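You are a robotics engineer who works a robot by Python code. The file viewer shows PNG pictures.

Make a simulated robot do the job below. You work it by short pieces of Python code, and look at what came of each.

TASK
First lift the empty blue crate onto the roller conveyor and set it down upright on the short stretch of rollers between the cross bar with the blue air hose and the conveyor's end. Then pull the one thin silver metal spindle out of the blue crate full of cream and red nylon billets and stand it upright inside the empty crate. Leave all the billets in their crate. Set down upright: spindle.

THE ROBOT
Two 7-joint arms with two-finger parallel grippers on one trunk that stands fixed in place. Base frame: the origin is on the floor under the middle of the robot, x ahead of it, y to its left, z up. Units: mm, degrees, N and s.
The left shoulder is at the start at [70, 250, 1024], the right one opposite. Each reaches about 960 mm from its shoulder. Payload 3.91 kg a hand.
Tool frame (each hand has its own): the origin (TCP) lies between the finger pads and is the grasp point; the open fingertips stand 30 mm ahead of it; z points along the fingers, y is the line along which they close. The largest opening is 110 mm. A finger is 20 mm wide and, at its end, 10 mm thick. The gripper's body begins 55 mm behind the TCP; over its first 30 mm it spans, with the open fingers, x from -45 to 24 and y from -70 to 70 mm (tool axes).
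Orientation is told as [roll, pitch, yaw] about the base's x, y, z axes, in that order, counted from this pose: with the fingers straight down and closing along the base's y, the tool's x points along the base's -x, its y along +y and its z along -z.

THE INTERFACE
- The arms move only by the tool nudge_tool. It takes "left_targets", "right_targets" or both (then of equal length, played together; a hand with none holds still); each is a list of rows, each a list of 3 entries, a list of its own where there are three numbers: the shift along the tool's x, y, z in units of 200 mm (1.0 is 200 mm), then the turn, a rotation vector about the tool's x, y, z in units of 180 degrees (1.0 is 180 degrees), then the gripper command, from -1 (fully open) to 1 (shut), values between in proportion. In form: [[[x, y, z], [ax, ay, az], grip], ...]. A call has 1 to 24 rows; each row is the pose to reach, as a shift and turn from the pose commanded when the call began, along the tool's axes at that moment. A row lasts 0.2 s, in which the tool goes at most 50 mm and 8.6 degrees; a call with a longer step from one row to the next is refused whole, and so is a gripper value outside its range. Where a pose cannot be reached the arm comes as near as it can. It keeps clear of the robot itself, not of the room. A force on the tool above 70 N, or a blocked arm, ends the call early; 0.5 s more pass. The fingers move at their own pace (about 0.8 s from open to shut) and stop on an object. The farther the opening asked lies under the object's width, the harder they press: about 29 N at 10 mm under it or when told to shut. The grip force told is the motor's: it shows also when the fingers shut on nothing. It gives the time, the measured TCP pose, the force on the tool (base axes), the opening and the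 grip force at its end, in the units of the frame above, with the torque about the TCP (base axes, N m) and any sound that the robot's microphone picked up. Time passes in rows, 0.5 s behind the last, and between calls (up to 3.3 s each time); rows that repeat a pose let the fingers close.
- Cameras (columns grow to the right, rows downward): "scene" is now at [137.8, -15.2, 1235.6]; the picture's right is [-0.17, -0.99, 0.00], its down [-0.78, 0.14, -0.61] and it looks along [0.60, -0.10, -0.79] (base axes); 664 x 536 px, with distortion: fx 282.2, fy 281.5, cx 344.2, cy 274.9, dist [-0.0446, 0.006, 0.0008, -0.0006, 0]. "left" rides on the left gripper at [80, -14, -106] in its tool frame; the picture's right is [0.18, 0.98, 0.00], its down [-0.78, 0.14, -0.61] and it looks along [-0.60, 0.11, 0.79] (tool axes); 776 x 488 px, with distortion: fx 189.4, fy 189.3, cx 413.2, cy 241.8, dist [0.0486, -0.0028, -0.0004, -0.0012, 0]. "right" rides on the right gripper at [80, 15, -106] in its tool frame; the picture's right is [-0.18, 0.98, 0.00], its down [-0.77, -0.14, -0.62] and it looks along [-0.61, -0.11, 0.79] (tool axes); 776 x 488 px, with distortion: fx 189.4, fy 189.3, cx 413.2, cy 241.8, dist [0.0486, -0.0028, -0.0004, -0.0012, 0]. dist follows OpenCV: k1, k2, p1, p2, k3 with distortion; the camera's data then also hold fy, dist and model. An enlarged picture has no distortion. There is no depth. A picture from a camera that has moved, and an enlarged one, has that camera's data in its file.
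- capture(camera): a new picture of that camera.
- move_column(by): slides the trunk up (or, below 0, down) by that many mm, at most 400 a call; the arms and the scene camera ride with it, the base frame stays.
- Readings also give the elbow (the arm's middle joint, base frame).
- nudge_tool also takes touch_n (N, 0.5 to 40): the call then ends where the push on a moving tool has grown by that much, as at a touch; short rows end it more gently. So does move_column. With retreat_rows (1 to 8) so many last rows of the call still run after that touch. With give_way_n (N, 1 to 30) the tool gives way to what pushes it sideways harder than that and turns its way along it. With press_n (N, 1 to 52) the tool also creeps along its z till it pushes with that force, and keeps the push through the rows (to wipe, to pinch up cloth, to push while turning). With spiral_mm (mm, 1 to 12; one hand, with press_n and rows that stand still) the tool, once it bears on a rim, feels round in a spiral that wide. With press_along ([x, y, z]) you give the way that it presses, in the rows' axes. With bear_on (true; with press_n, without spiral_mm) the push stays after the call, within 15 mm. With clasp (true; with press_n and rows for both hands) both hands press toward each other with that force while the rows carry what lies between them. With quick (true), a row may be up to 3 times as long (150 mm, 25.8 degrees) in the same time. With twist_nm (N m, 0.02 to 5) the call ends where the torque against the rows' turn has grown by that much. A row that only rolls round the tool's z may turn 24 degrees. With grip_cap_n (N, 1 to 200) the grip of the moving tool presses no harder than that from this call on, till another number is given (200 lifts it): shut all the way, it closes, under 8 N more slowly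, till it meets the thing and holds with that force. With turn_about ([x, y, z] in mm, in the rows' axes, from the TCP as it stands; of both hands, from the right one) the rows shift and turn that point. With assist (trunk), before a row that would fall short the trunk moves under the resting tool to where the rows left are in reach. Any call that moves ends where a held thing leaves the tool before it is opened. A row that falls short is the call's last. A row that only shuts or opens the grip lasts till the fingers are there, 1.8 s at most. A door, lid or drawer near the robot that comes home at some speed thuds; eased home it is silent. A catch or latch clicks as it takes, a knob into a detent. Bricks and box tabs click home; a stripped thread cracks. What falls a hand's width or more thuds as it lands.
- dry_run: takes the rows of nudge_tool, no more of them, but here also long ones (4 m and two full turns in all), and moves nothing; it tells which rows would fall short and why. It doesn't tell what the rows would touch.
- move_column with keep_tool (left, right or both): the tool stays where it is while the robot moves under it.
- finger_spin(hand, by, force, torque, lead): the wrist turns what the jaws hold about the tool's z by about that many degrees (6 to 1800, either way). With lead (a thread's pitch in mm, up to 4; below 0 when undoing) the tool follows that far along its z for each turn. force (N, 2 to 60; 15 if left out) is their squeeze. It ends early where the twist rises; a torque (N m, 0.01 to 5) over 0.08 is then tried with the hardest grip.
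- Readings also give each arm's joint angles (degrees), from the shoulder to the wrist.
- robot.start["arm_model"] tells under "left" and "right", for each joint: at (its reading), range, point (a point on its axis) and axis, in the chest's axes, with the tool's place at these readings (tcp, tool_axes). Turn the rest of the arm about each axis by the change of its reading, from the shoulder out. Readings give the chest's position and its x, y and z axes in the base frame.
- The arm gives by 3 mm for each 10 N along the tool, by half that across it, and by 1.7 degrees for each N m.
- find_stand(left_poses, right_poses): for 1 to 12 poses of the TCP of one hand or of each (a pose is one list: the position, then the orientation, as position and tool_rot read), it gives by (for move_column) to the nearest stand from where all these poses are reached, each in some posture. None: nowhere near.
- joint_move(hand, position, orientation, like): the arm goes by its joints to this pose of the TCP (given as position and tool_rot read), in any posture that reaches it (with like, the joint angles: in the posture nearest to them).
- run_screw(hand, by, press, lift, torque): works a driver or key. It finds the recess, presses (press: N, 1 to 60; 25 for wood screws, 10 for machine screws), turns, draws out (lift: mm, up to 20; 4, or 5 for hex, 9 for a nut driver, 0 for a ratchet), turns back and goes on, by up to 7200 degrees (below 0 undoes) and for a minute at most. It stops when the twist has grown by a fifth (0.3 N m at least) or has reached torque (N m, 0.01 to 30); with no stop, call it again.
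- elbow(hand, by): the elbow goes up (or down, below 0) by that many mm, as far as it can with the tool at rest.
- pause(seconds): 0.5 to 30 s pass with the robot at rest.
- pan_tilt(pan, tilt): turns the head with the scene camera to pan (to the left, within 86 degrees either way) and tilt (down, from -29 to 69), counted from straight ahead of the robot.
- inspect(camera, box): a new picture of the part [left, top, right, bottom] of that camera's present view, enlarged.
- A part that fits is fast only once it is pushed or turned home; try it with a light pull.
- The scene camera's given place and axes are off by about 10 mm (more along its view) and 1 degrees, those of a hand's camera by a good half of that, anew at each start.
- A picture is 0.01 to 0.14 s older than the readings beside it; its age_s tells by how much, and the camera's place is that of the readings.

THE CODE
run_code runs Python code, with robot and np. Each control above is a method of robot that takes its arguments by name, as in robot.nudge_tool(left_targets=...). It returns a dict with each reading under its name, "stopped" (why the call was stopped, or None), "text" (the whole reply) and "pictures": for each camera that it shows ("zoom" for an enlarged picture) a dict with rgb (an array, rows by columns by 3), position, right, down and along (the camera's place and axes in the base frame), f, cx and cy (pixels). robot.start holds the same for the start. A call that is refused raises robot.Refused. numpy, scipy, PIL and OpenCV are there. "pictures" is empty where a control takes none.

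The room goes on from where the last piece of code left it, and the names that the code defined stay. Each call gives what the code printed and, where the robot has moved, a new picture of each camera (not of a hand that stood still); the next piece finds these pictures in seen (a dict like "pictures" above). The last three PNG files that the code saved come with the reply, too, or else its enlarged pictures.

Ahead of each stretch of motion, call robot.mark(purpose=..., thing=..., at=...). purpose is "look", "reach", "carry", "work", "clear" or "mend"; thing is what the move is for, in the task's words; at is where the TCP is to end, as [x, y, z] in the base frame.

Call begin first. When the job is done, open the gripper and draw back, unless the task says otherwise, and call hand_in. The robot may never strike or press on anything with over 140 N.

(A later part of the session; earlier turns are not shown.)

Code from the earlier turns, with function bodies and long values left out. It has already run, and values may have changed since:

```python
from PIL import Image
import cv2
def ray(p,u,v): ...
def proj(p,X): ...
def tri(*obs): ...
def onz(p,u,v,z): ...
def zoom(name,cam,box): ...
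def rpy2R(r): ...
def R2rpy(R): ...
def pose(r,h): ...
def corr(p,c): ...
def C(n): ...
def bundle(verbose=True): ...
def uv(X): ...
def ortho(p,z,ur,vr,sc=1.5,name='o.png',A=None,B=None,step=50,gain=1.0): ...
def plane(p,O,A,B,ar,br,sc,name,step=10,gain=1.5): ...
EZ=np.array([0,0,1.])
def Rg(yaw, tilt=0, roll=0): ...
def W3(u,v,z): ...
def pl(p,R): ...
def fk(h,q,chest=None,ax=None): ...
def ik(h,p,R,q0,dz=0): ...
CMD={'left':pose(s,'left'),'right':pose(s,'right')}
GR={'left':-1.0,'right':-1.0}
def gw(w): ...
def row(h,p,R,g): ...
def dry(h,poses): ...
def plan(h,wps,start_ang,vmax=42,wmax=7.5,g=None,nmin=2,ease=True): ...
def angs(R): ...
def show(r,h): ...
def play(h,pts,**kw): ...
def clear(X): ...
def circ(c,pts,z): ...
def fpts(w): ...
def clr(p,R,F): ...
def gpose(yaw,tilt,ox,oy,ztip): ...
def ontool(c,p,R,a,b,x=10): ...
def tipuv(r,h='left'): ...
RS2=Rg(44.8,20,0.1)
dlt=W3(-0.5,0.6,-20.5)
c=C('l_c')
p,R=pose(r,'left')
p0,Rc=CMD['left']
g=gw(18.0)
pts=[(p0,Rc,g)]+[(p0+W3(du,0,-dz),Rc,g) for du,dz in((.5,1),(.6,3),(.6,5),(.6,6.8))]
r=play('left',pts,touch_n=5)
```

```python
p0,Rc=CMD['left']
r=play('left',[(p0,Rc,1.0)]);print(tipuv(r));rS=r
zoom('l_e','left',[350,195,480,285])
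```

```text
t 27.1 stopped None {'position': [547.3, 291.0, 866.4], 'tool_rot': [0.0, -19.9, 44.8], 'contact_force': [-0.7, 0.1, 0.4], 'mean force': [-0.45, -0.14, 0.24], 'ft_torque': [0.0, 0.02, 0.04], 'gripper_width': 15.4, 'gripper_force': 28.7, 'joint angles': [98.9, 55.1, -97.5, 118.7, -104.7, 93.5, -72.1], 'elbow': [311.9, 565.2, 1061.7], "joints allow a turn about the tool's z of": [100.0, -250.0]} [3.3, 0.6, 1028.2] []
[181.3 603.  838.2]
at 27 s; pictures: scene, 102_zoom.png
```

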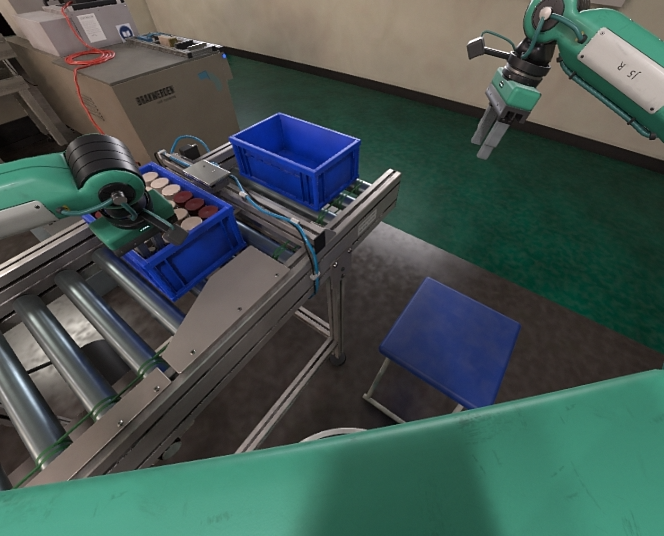

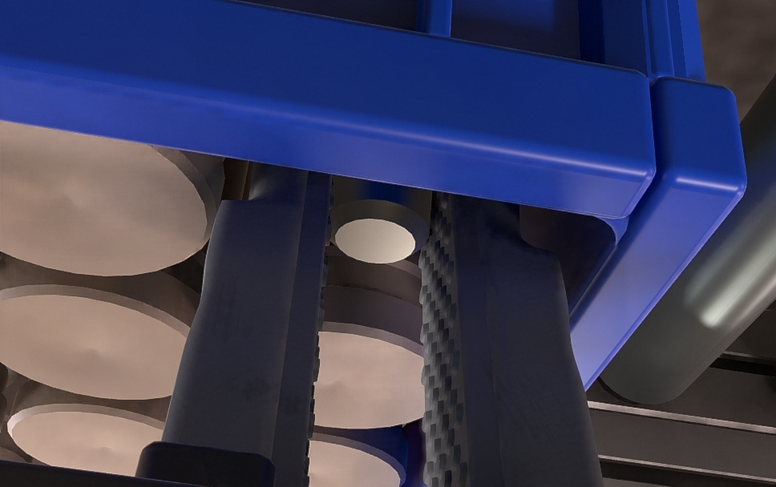

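```python
p0,Rc=CMD['left']
robot.mark(purpose='work',thing='silver metal spindle',at=[float(a) for a in p0+[0,0,150]])
pts=[(p0+W3(0,-min(1.2,dz*.1),dz),Rc,1.0) for dz in(3,8,16,26,38,52,67,83,100,117,133,144,150)]
t=robot.dry_run(left_targets=[row('left',*p) for p in pts])['text'];print(t)
assert 'every row' in t
r=play('left',pts);print(tipuv(r))
zoom('l_g','left',[320,110,510,270]);zoom('s_g','scene',[60,110,240,290])
```

```text
every row is in reach
t 30.0 stopped None {'position': [545.9, 288.4, 1017.0], 'tool_rot': [0.0, -19.9, 44.8], 'contact_force': [-0.7, 0.6, -2.2], 'ft_torque': [0.0, 0.03, 0.01], 'gripper_width': 15.2, 'gripper_force': 28.9, 'joint angles': [113.1, 52.7, -91.8, 113.2, -90.2, 104.6, -77.4], 'elbow': [308.4, 558.2, 1126.8], "joints allow a turn about the tool's z of": [90.0, -250.0]} [3.3, 0.5, 1028.2] []
[182.1 600.2 988.8]
at 30 s; pictures: scene, left, 106_zoom.png, 107_zoom.png
```

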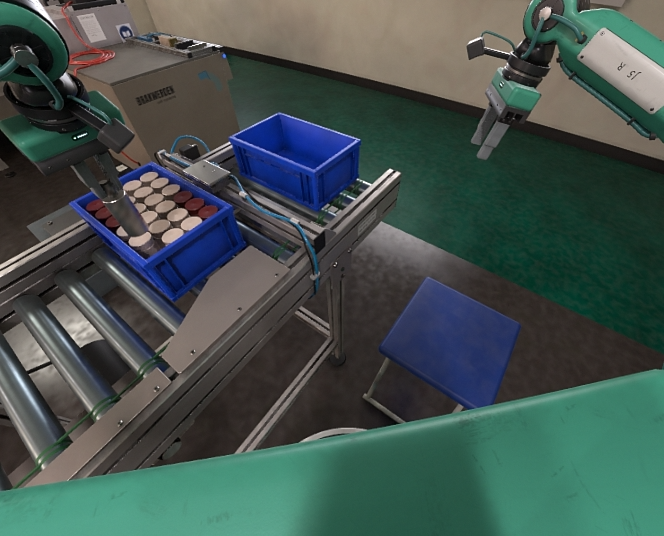

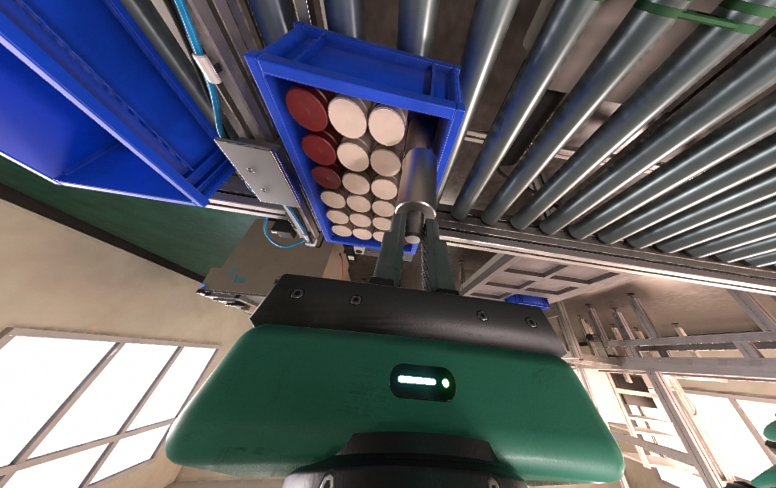

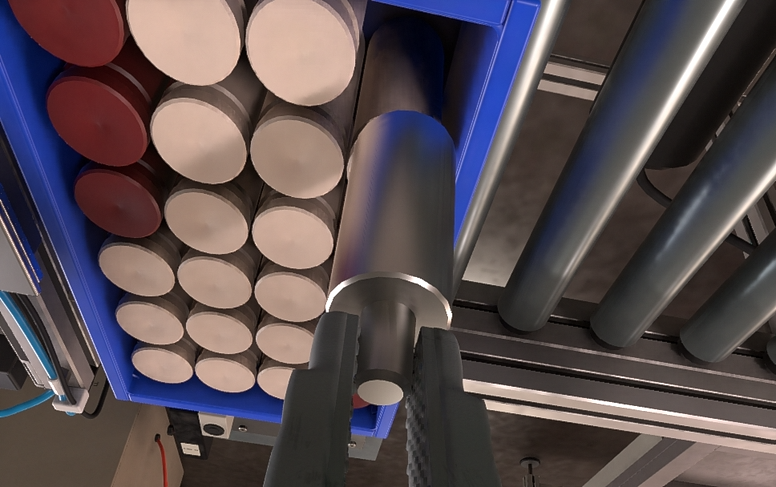

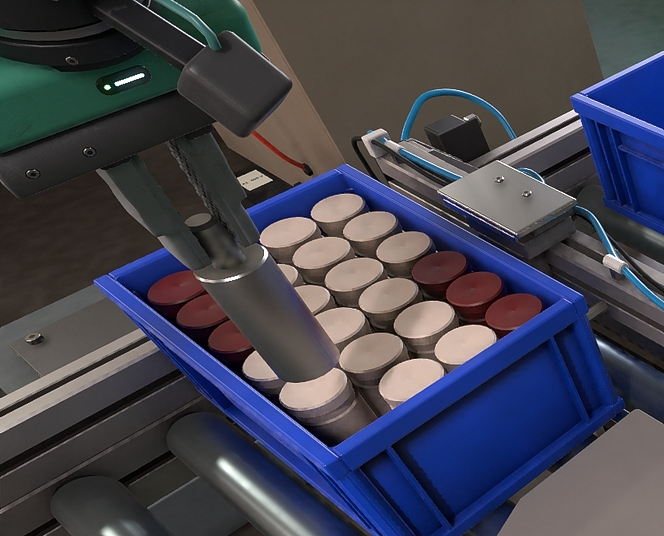

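```python
top=tri((C('l_g'),380,392),(C('s_g'),199,219));print(top,uv(top[0]))
p,R=pose(r,'left');tp=onz(C('l_g'),380,392,854.3+150.6);print(uv(tp))
def overlay(n,tp,name,ax=EZ,sc=1.5):
    c=C(n);im=cv2.resize(c['rgb'],None,fx=sc,fy=sc);a=np.linspace(0,2*np.pi,60)
    for dz,rad in((0,5.8),(27,17.4),(100,17.4)):
        q=proj(c,tp-ax*dz+rad*np.c_[np.cos(a),np.sin(a),0*a]);cv2.polylines(im,[((q+.5)*sc-.5).round().astype(np.int32)],True,(255,255,0),1)
    Image.fromarray(im).save(name)
overlay('l_g',tp,'o1.png');overlay('s_g',onz(C('s_g'),199,219,tp[2]),'o2.png')
for a in((49,161),(333,281),(485,173),(214,80)): print(uv(onz(C('s_pl'),*a,868)))
```

```text
(array([ 547.4,  291.2, 1007.5]), [0.1, 0.1]) [ 181.2  593.  1007.5]
[ 180.7  597.  1004.9]
[547.2 806.  868. ]
[548.4 497.2 868. ]
[749.2 495.6 868. ]
[747.6 805.3 868. ]
at 30 s; pictures: o1.png, o2.png
```

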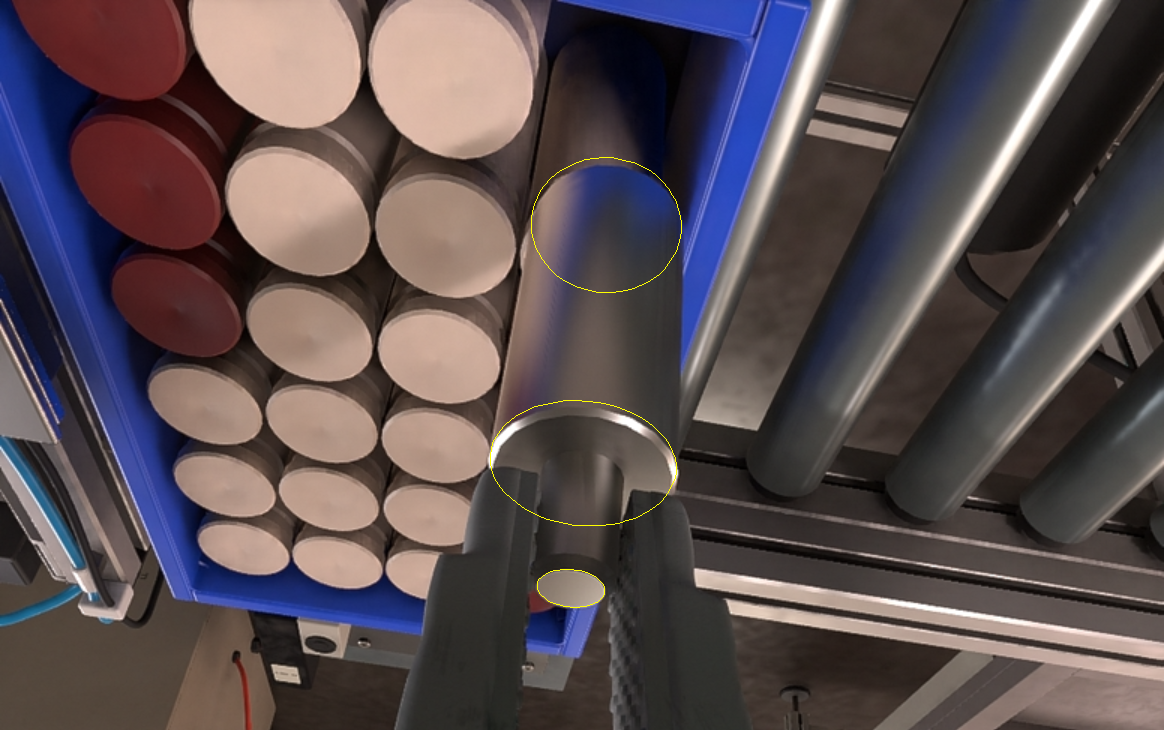

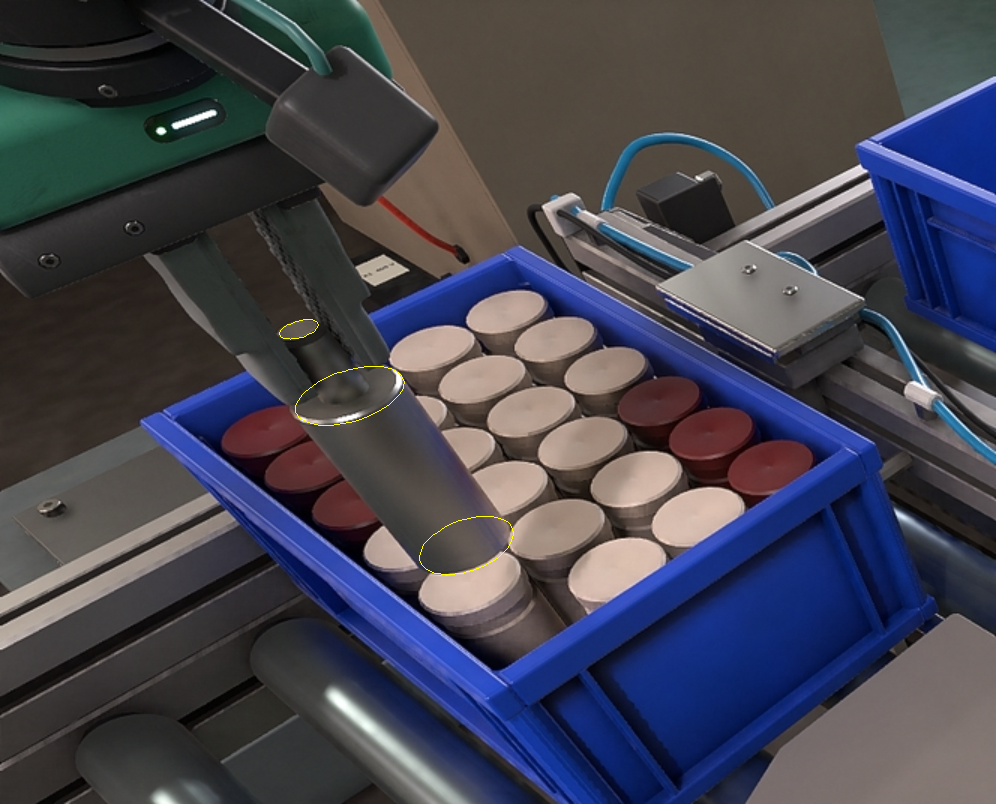

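```python
p0,Rc=CMD['left'];a0=angs(Rc);print(a0)
aD=(-12,a0[1],a0[2]);RD=Rg(*aD)
dS=W3(613,578,838.2)-RD[:,2]*30
pts=plan('left',[((p0+dS)/2*[1,1,0]+[0,0,1032],(16,*aD[1:])),(dS+W3(-14,1,146),(-11,*aD[1:])),(dS+[0,0,90],aD),(dS+[0,0,11],aD)],a0,vmax=32,wmax=6)
print(len(pts));print(np.array([uv(p+R[:,2]*30-[0,0,84]) for p,R,g in pts]))
t=robot.dry_run(left_targets=[row('left',*p) for p in pts])['text'];print(t)
assert 'every row' in t
robot.mark(purpose='carry',thing='silver metal spindle',at=[float(a) for a in dS])
r=play('left',pts);print(tipuv(r))
zoom('l_h','left',[320,110,510,270])
```

```text
[44.8 20.  -0.1]
19
[[196.6 600.1 907.7]
 [222.1 599.  910.9]
 [254.  597.5 914.1]
 [286.  596.  916.5]
 [318.  594.5 918.2]
 [350.  592.9 919.3]
 [382.  591.2 919.7]
 [414.  589.6 919.7]
 [446.  587.9 919. ]
 [478.  586.2 917.7]
 [509.8 584.5 915.7]
 [541.5 582.7 912.7]
 [573.  580.9 908.1]
 [601.8 578.9 896.9]
 [610.7 578.2 867. ]
 [613.  578.  835.7]
 [613.  578.  804.4]
 [613.  578.  779.3]
 [613.  578.  765.2]]
every row is in reach
t 34.8 stopped None {'position': [831.9, -21.2, 877.9], 'tool_rot': [0.2, -19.9, -11.8], 'contact_force': [-0.1, -0.2, -1.1], 'ft_torque': [0.03, 0.03, -0.01], 'gripper_width': 15.2, 'gripper_force': 29.3, 'joint angles': [93.2, -1.9, -91.8, 38.4, -96.5, 73.6, -150.2], 'elbow': [467.1, 218.4, 1050.4], "joints allow a turn about the tool's z of": [20.0, -320.0]} [4.9, -2.6, 1026.2] []
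[611.7 578.9 849.7]
at 35 s; pictures: scene, left, 111_zoom.png
```

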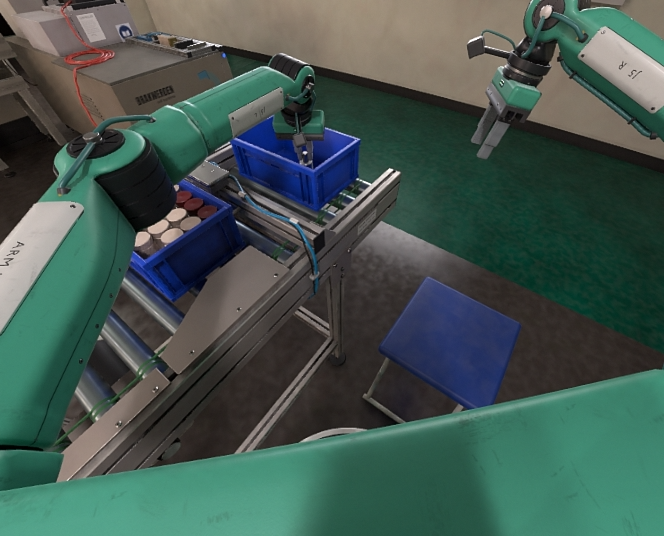

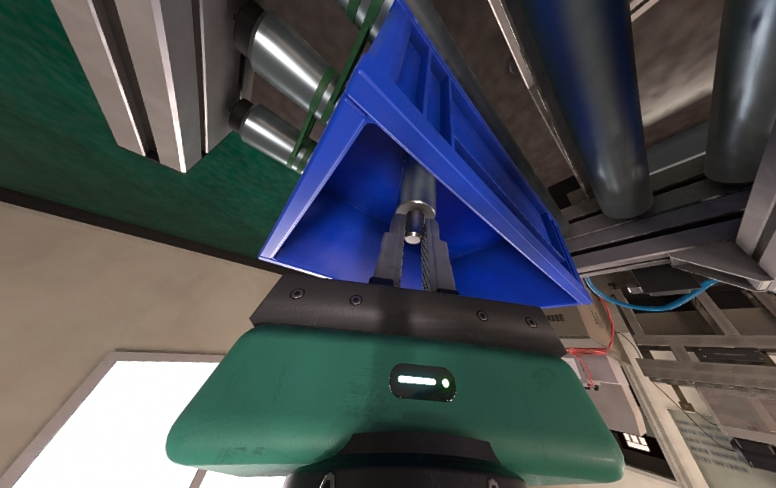

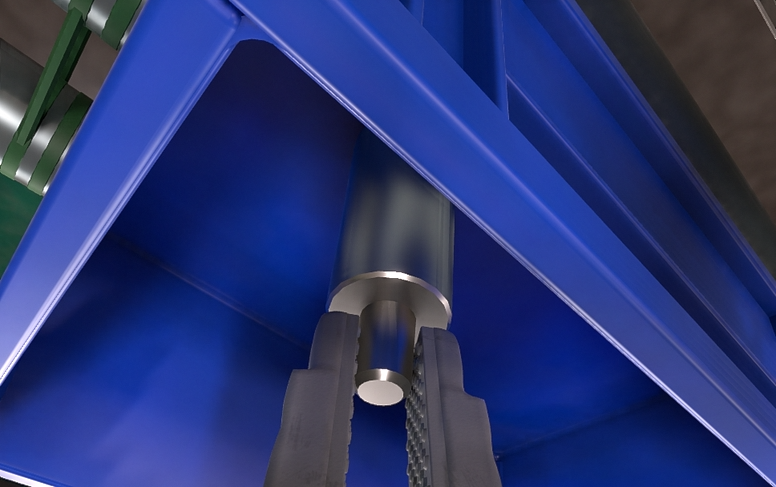

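```python
p0,Rc=CMD['left']
pts=[(p0-[0,0,dz],Rc,1.0) for dz in(3,6,8,9.5,10.7,11.9,13,14,15,16,17)]
r=play('left',pts,touch_n=3.5);print(tipuv(r))
zoom('l_i','left',[320,110,510,270])
```

```text
clock: 36.7
left_position: [833.3, -21.7, 867.6]
left_tool_rot: [0.2, -19.9, -11.8]
left_contact_force: [0.7, 0.1, -1.9]
left_ft_torque: [-0.01, 0.01, 0.0]
left_gripper_width: 15.2
left_gripper_force: 28.9
left_joint angles: [92.5, -1.9, -92.1, 38.4, -96.7, 73.0, -150.2]
left_elbow: [468.3, 217.4, 1043.0]
right_position: [628.5, -373.3, 986.1]
right_tool_rot: [0.1, 10.0, -105.3]
right_contact_force: [1.0, -0.5, 0.4]
right_ft_torque: [0.02, -0.03, 0.01]
right_gripper_width: 49.7
right_gripper_force: 0.1
right_joint angles: [98.8, 56.6, -80.3, 87.4, -79.1, 99.6, -41.2]
right_elbow: [303.7, -569.8, 1068.1]
left joints allow a turn about the tool's z of: [20.0, -320.0]
trunk travel left (down, up): [-463.0, 477.0]
chest position: [4.8, -2.6, 1026.2]
chest axes: [[1.0, 0.0, -0.0049], [0.0, 1.0, 0.0017], [0.0049, -0.0017, 1.0]]
head pan, tilt: [-9.9, 52.3]
stopped in row 7 (left hand): the force on the tool changed by as much as was asked; the commanded pose now lies on the row's line, as far along as the tool got
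t 36.7 stopped stopped in row 7 (left hand): the force on the tool changed by as much as was asked; the commanded pose now lies on the row's line, as far along as the tool got {'position': [833.3, -21.7, 867.6], 'tool_rot': [0.2, -19.9, -11.8], 'contact_force': [0.7, 0.1, -1.9], 'ft_torque': [-0.01, 0.01, 0.0], 'gripper_width': 15.2, 'gripper_force': 28.9, 'joint angles': [92.5, -1.9, -92.1, 38.4, -96.7, 73.0, -150.2], 'elbow': [468.3, 217.4, 1043.0], "joints allow a turn about the tool's z of": [20.0, -320.0]} [4.8, -2.6, 1026.2] []
[613.1 579.6 839.4]
at 37 s; pictures: scene, left, 114_zoom.png
```

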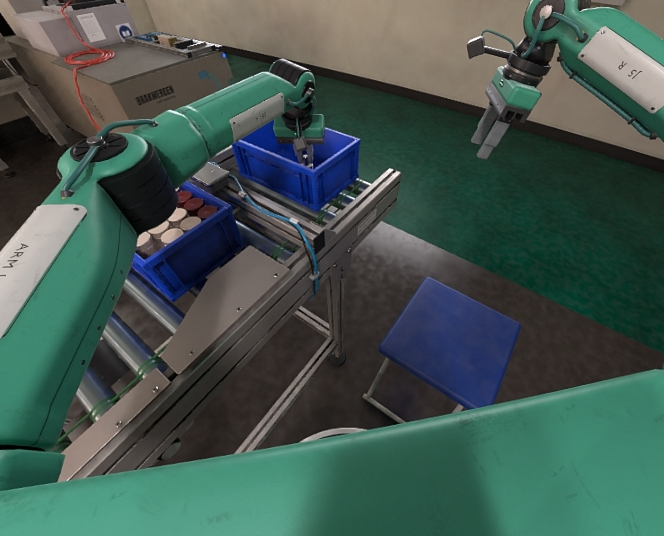

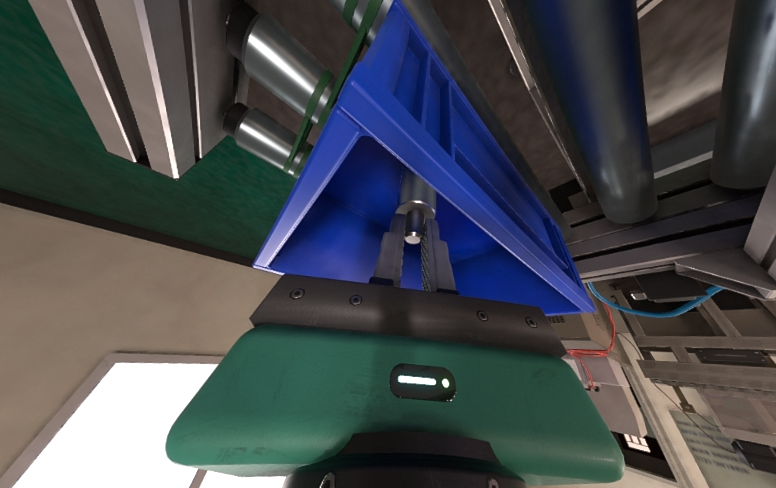

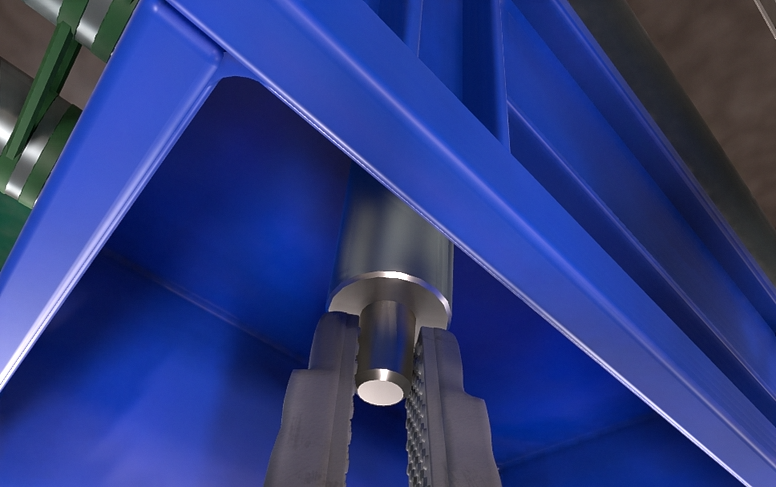

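```python
p0,Rc=CMD['left'];p1=p0-[0,0,0.7]
homeL=np.array([690,110,1050.])
robot.mark(purpose='clear',thing='silver metal spindle',at=[float(a) for a in homeL])
r=play('left',[(p1,Rc,1.0),(p1,Rc,gw(40))]);print(tipuv(r))
zoom('l_j','left',[320,110,510,270])
```

```text
t 37.4 stopped None {'position': [834.4, -20.3, 866.8], 'tool_rot': [0.3, -19.8, -11.8], 'contact_force': [0.7, 0.7, -0.1], 'ft_torque': [0.01, -0.01, 0.0], 'gripper_width': 40.0, 'gripper_force': 0.1, 'joint angles': [92.5, -1.9, -92.1, 38.2, -96.7, 73.0, -150.2], 'elbow': [469.0, 217.5, 1047.0], "joints allow a turn about the tool's z of": [20.0, -320.0]} [4.7, -2.6, 1026.2] []
[612.8 581.4 838.6]
at 37 s; pictures: scene, left, 117_zoom.png
```

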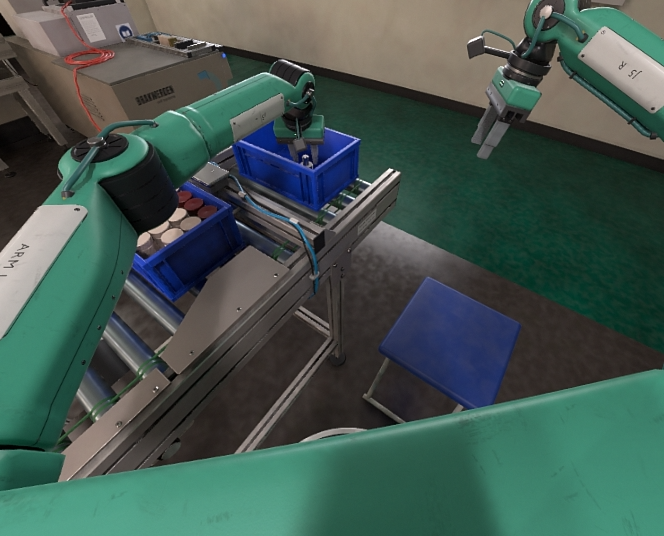

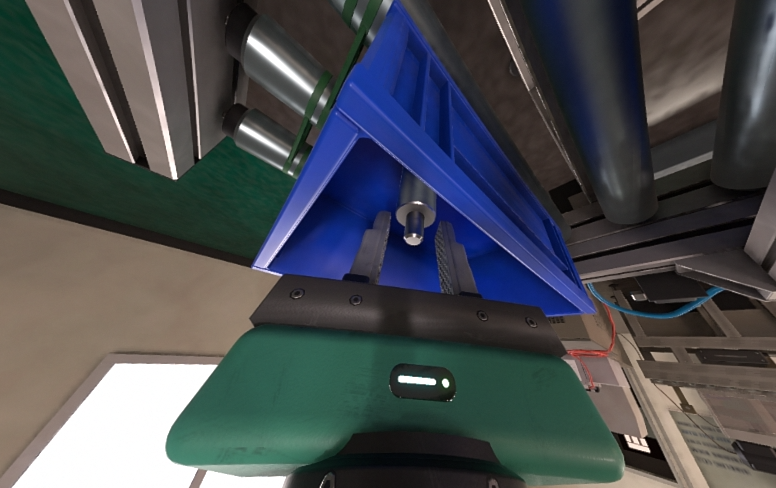

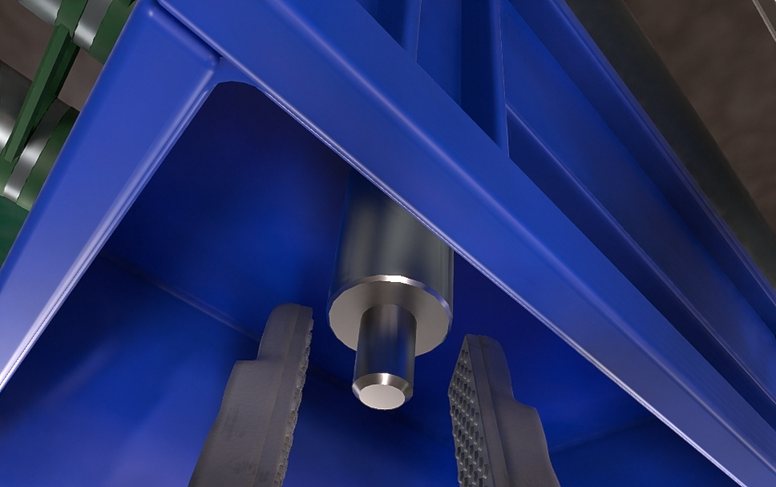

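```python
p0,Rc=CMD['left'];a0=angs(Rc)
pts=plan('left',[(p0+[-12,3,75],a0),(homeL,(-12,12,0))],a0,vmax=38)
pts=[(p,R,gw(40+70*float(np.clip((p[2]-935)/80,0,1)))) for p,R,g in pts]
print(np.array([np.r_[uv(p+R[:,2]*30),g] for p,R,g in pts]).round(2))
t=robot.dry_run(left_targets=[row('left',*p) for p in pts])['text'];print(t)
assert 'every row' in t
r=play('left',pts)
zoom('s_fin','scene',[215,90,415,250]);zoom('s_fin2','scene',[50,130,270,310]);zoom('l_fin','left',[230,150,480,310])
for a in((49,161),(333,281),(485,173),(214,80)): print(proj(C('s_fin'),onz(C('s_pl'),*a,868)).round())
```

```text
[[ 612.3   579.    854.6     0.27]
 [ 609.1   577.    882.6     0.27]
 [ 601.4   572.7   916.8     0.11]
 [ 583.8   569.    947.1    -0.37]
 [ 557.8   567.6   971.2    -0.76]
 [ 527.3   567.3   989.7    -1.  ]
 [ 494.3   567.6  1003.6    -1.  ]
 [ 459.7   568.2  1013.4    -1.  ]
 [ 431.4   568.8  1018.7    -1.  ]
 [ 415.4   569.1  1020.7    -1.  ]]
every row is in reach
t 40.5 stopped None {'position': [688.9, 111.9, 1050.0], 'tool_rot': [-0.2, -12.0, -12.0], 'contact_force': [0.4, 0.6, 0.2], 'ft_torque': [0.0, 0.02, 0.06], 'gripper_width': 110.1, 'gripper_force': 0.0, 'joint angles': [107.1, 25.2, -85.3, 77.5, -85.2, 95.5, -138.9], 'elbow': [422.9, 398.2, 1139.5], "joints allow a turn about the tool's z of": [30.0, -310.0]} [4.2, -1.8, 1027.0] []
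[[ 49. 161.]]
[[333. 281.]]
[[485. 173.]]
[[214.  80.]]
at 41 s; pictures: scene, left, 121_zoom.png, 122_zoom.png, 123_zoom.png
```

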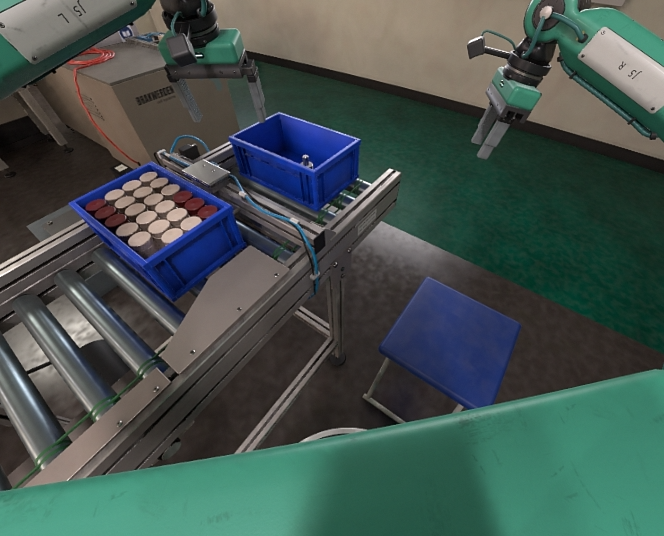

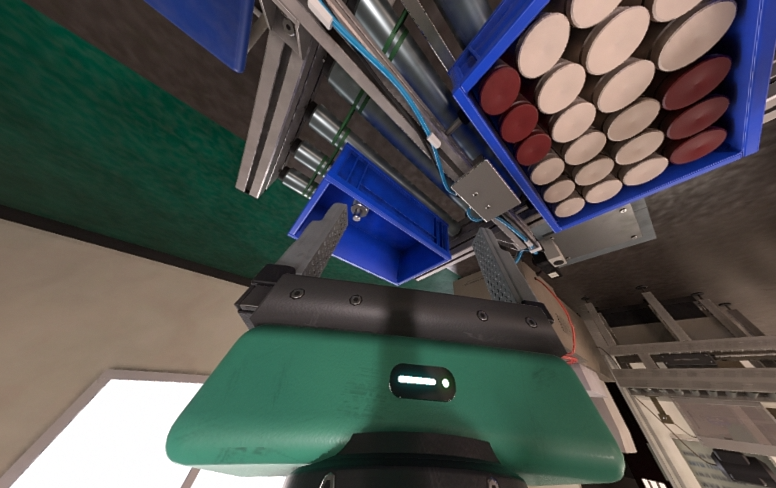

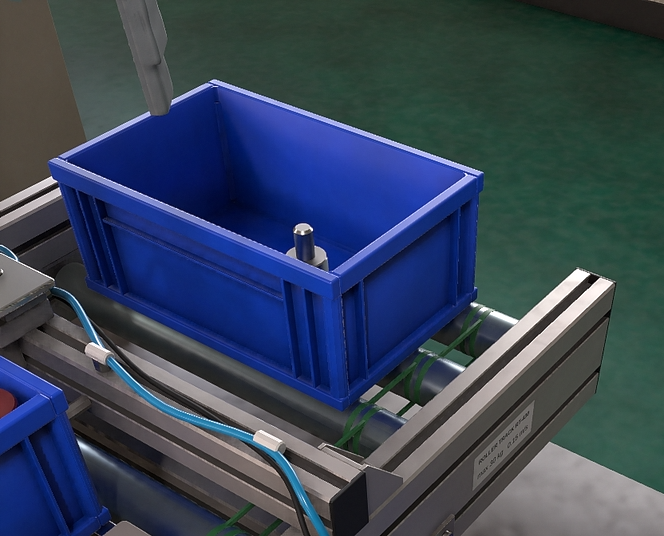

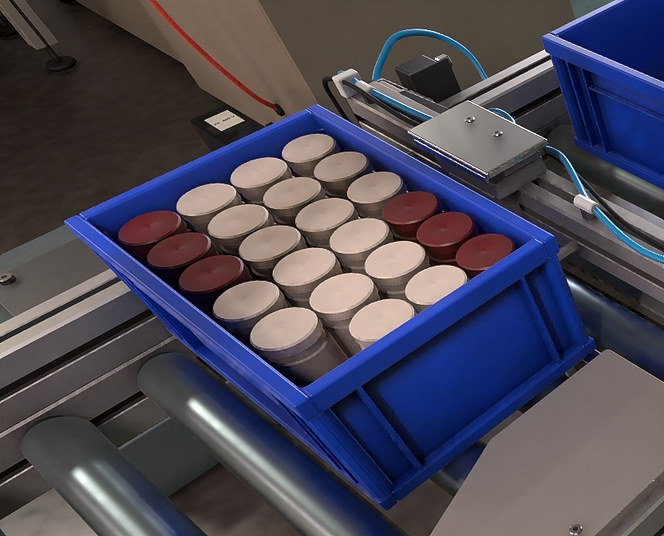

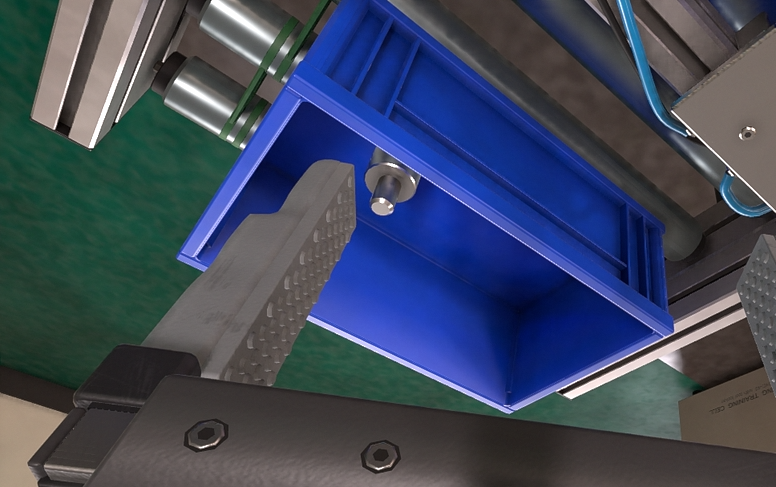

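Request:
hand_in()

```text
Handed in.
```

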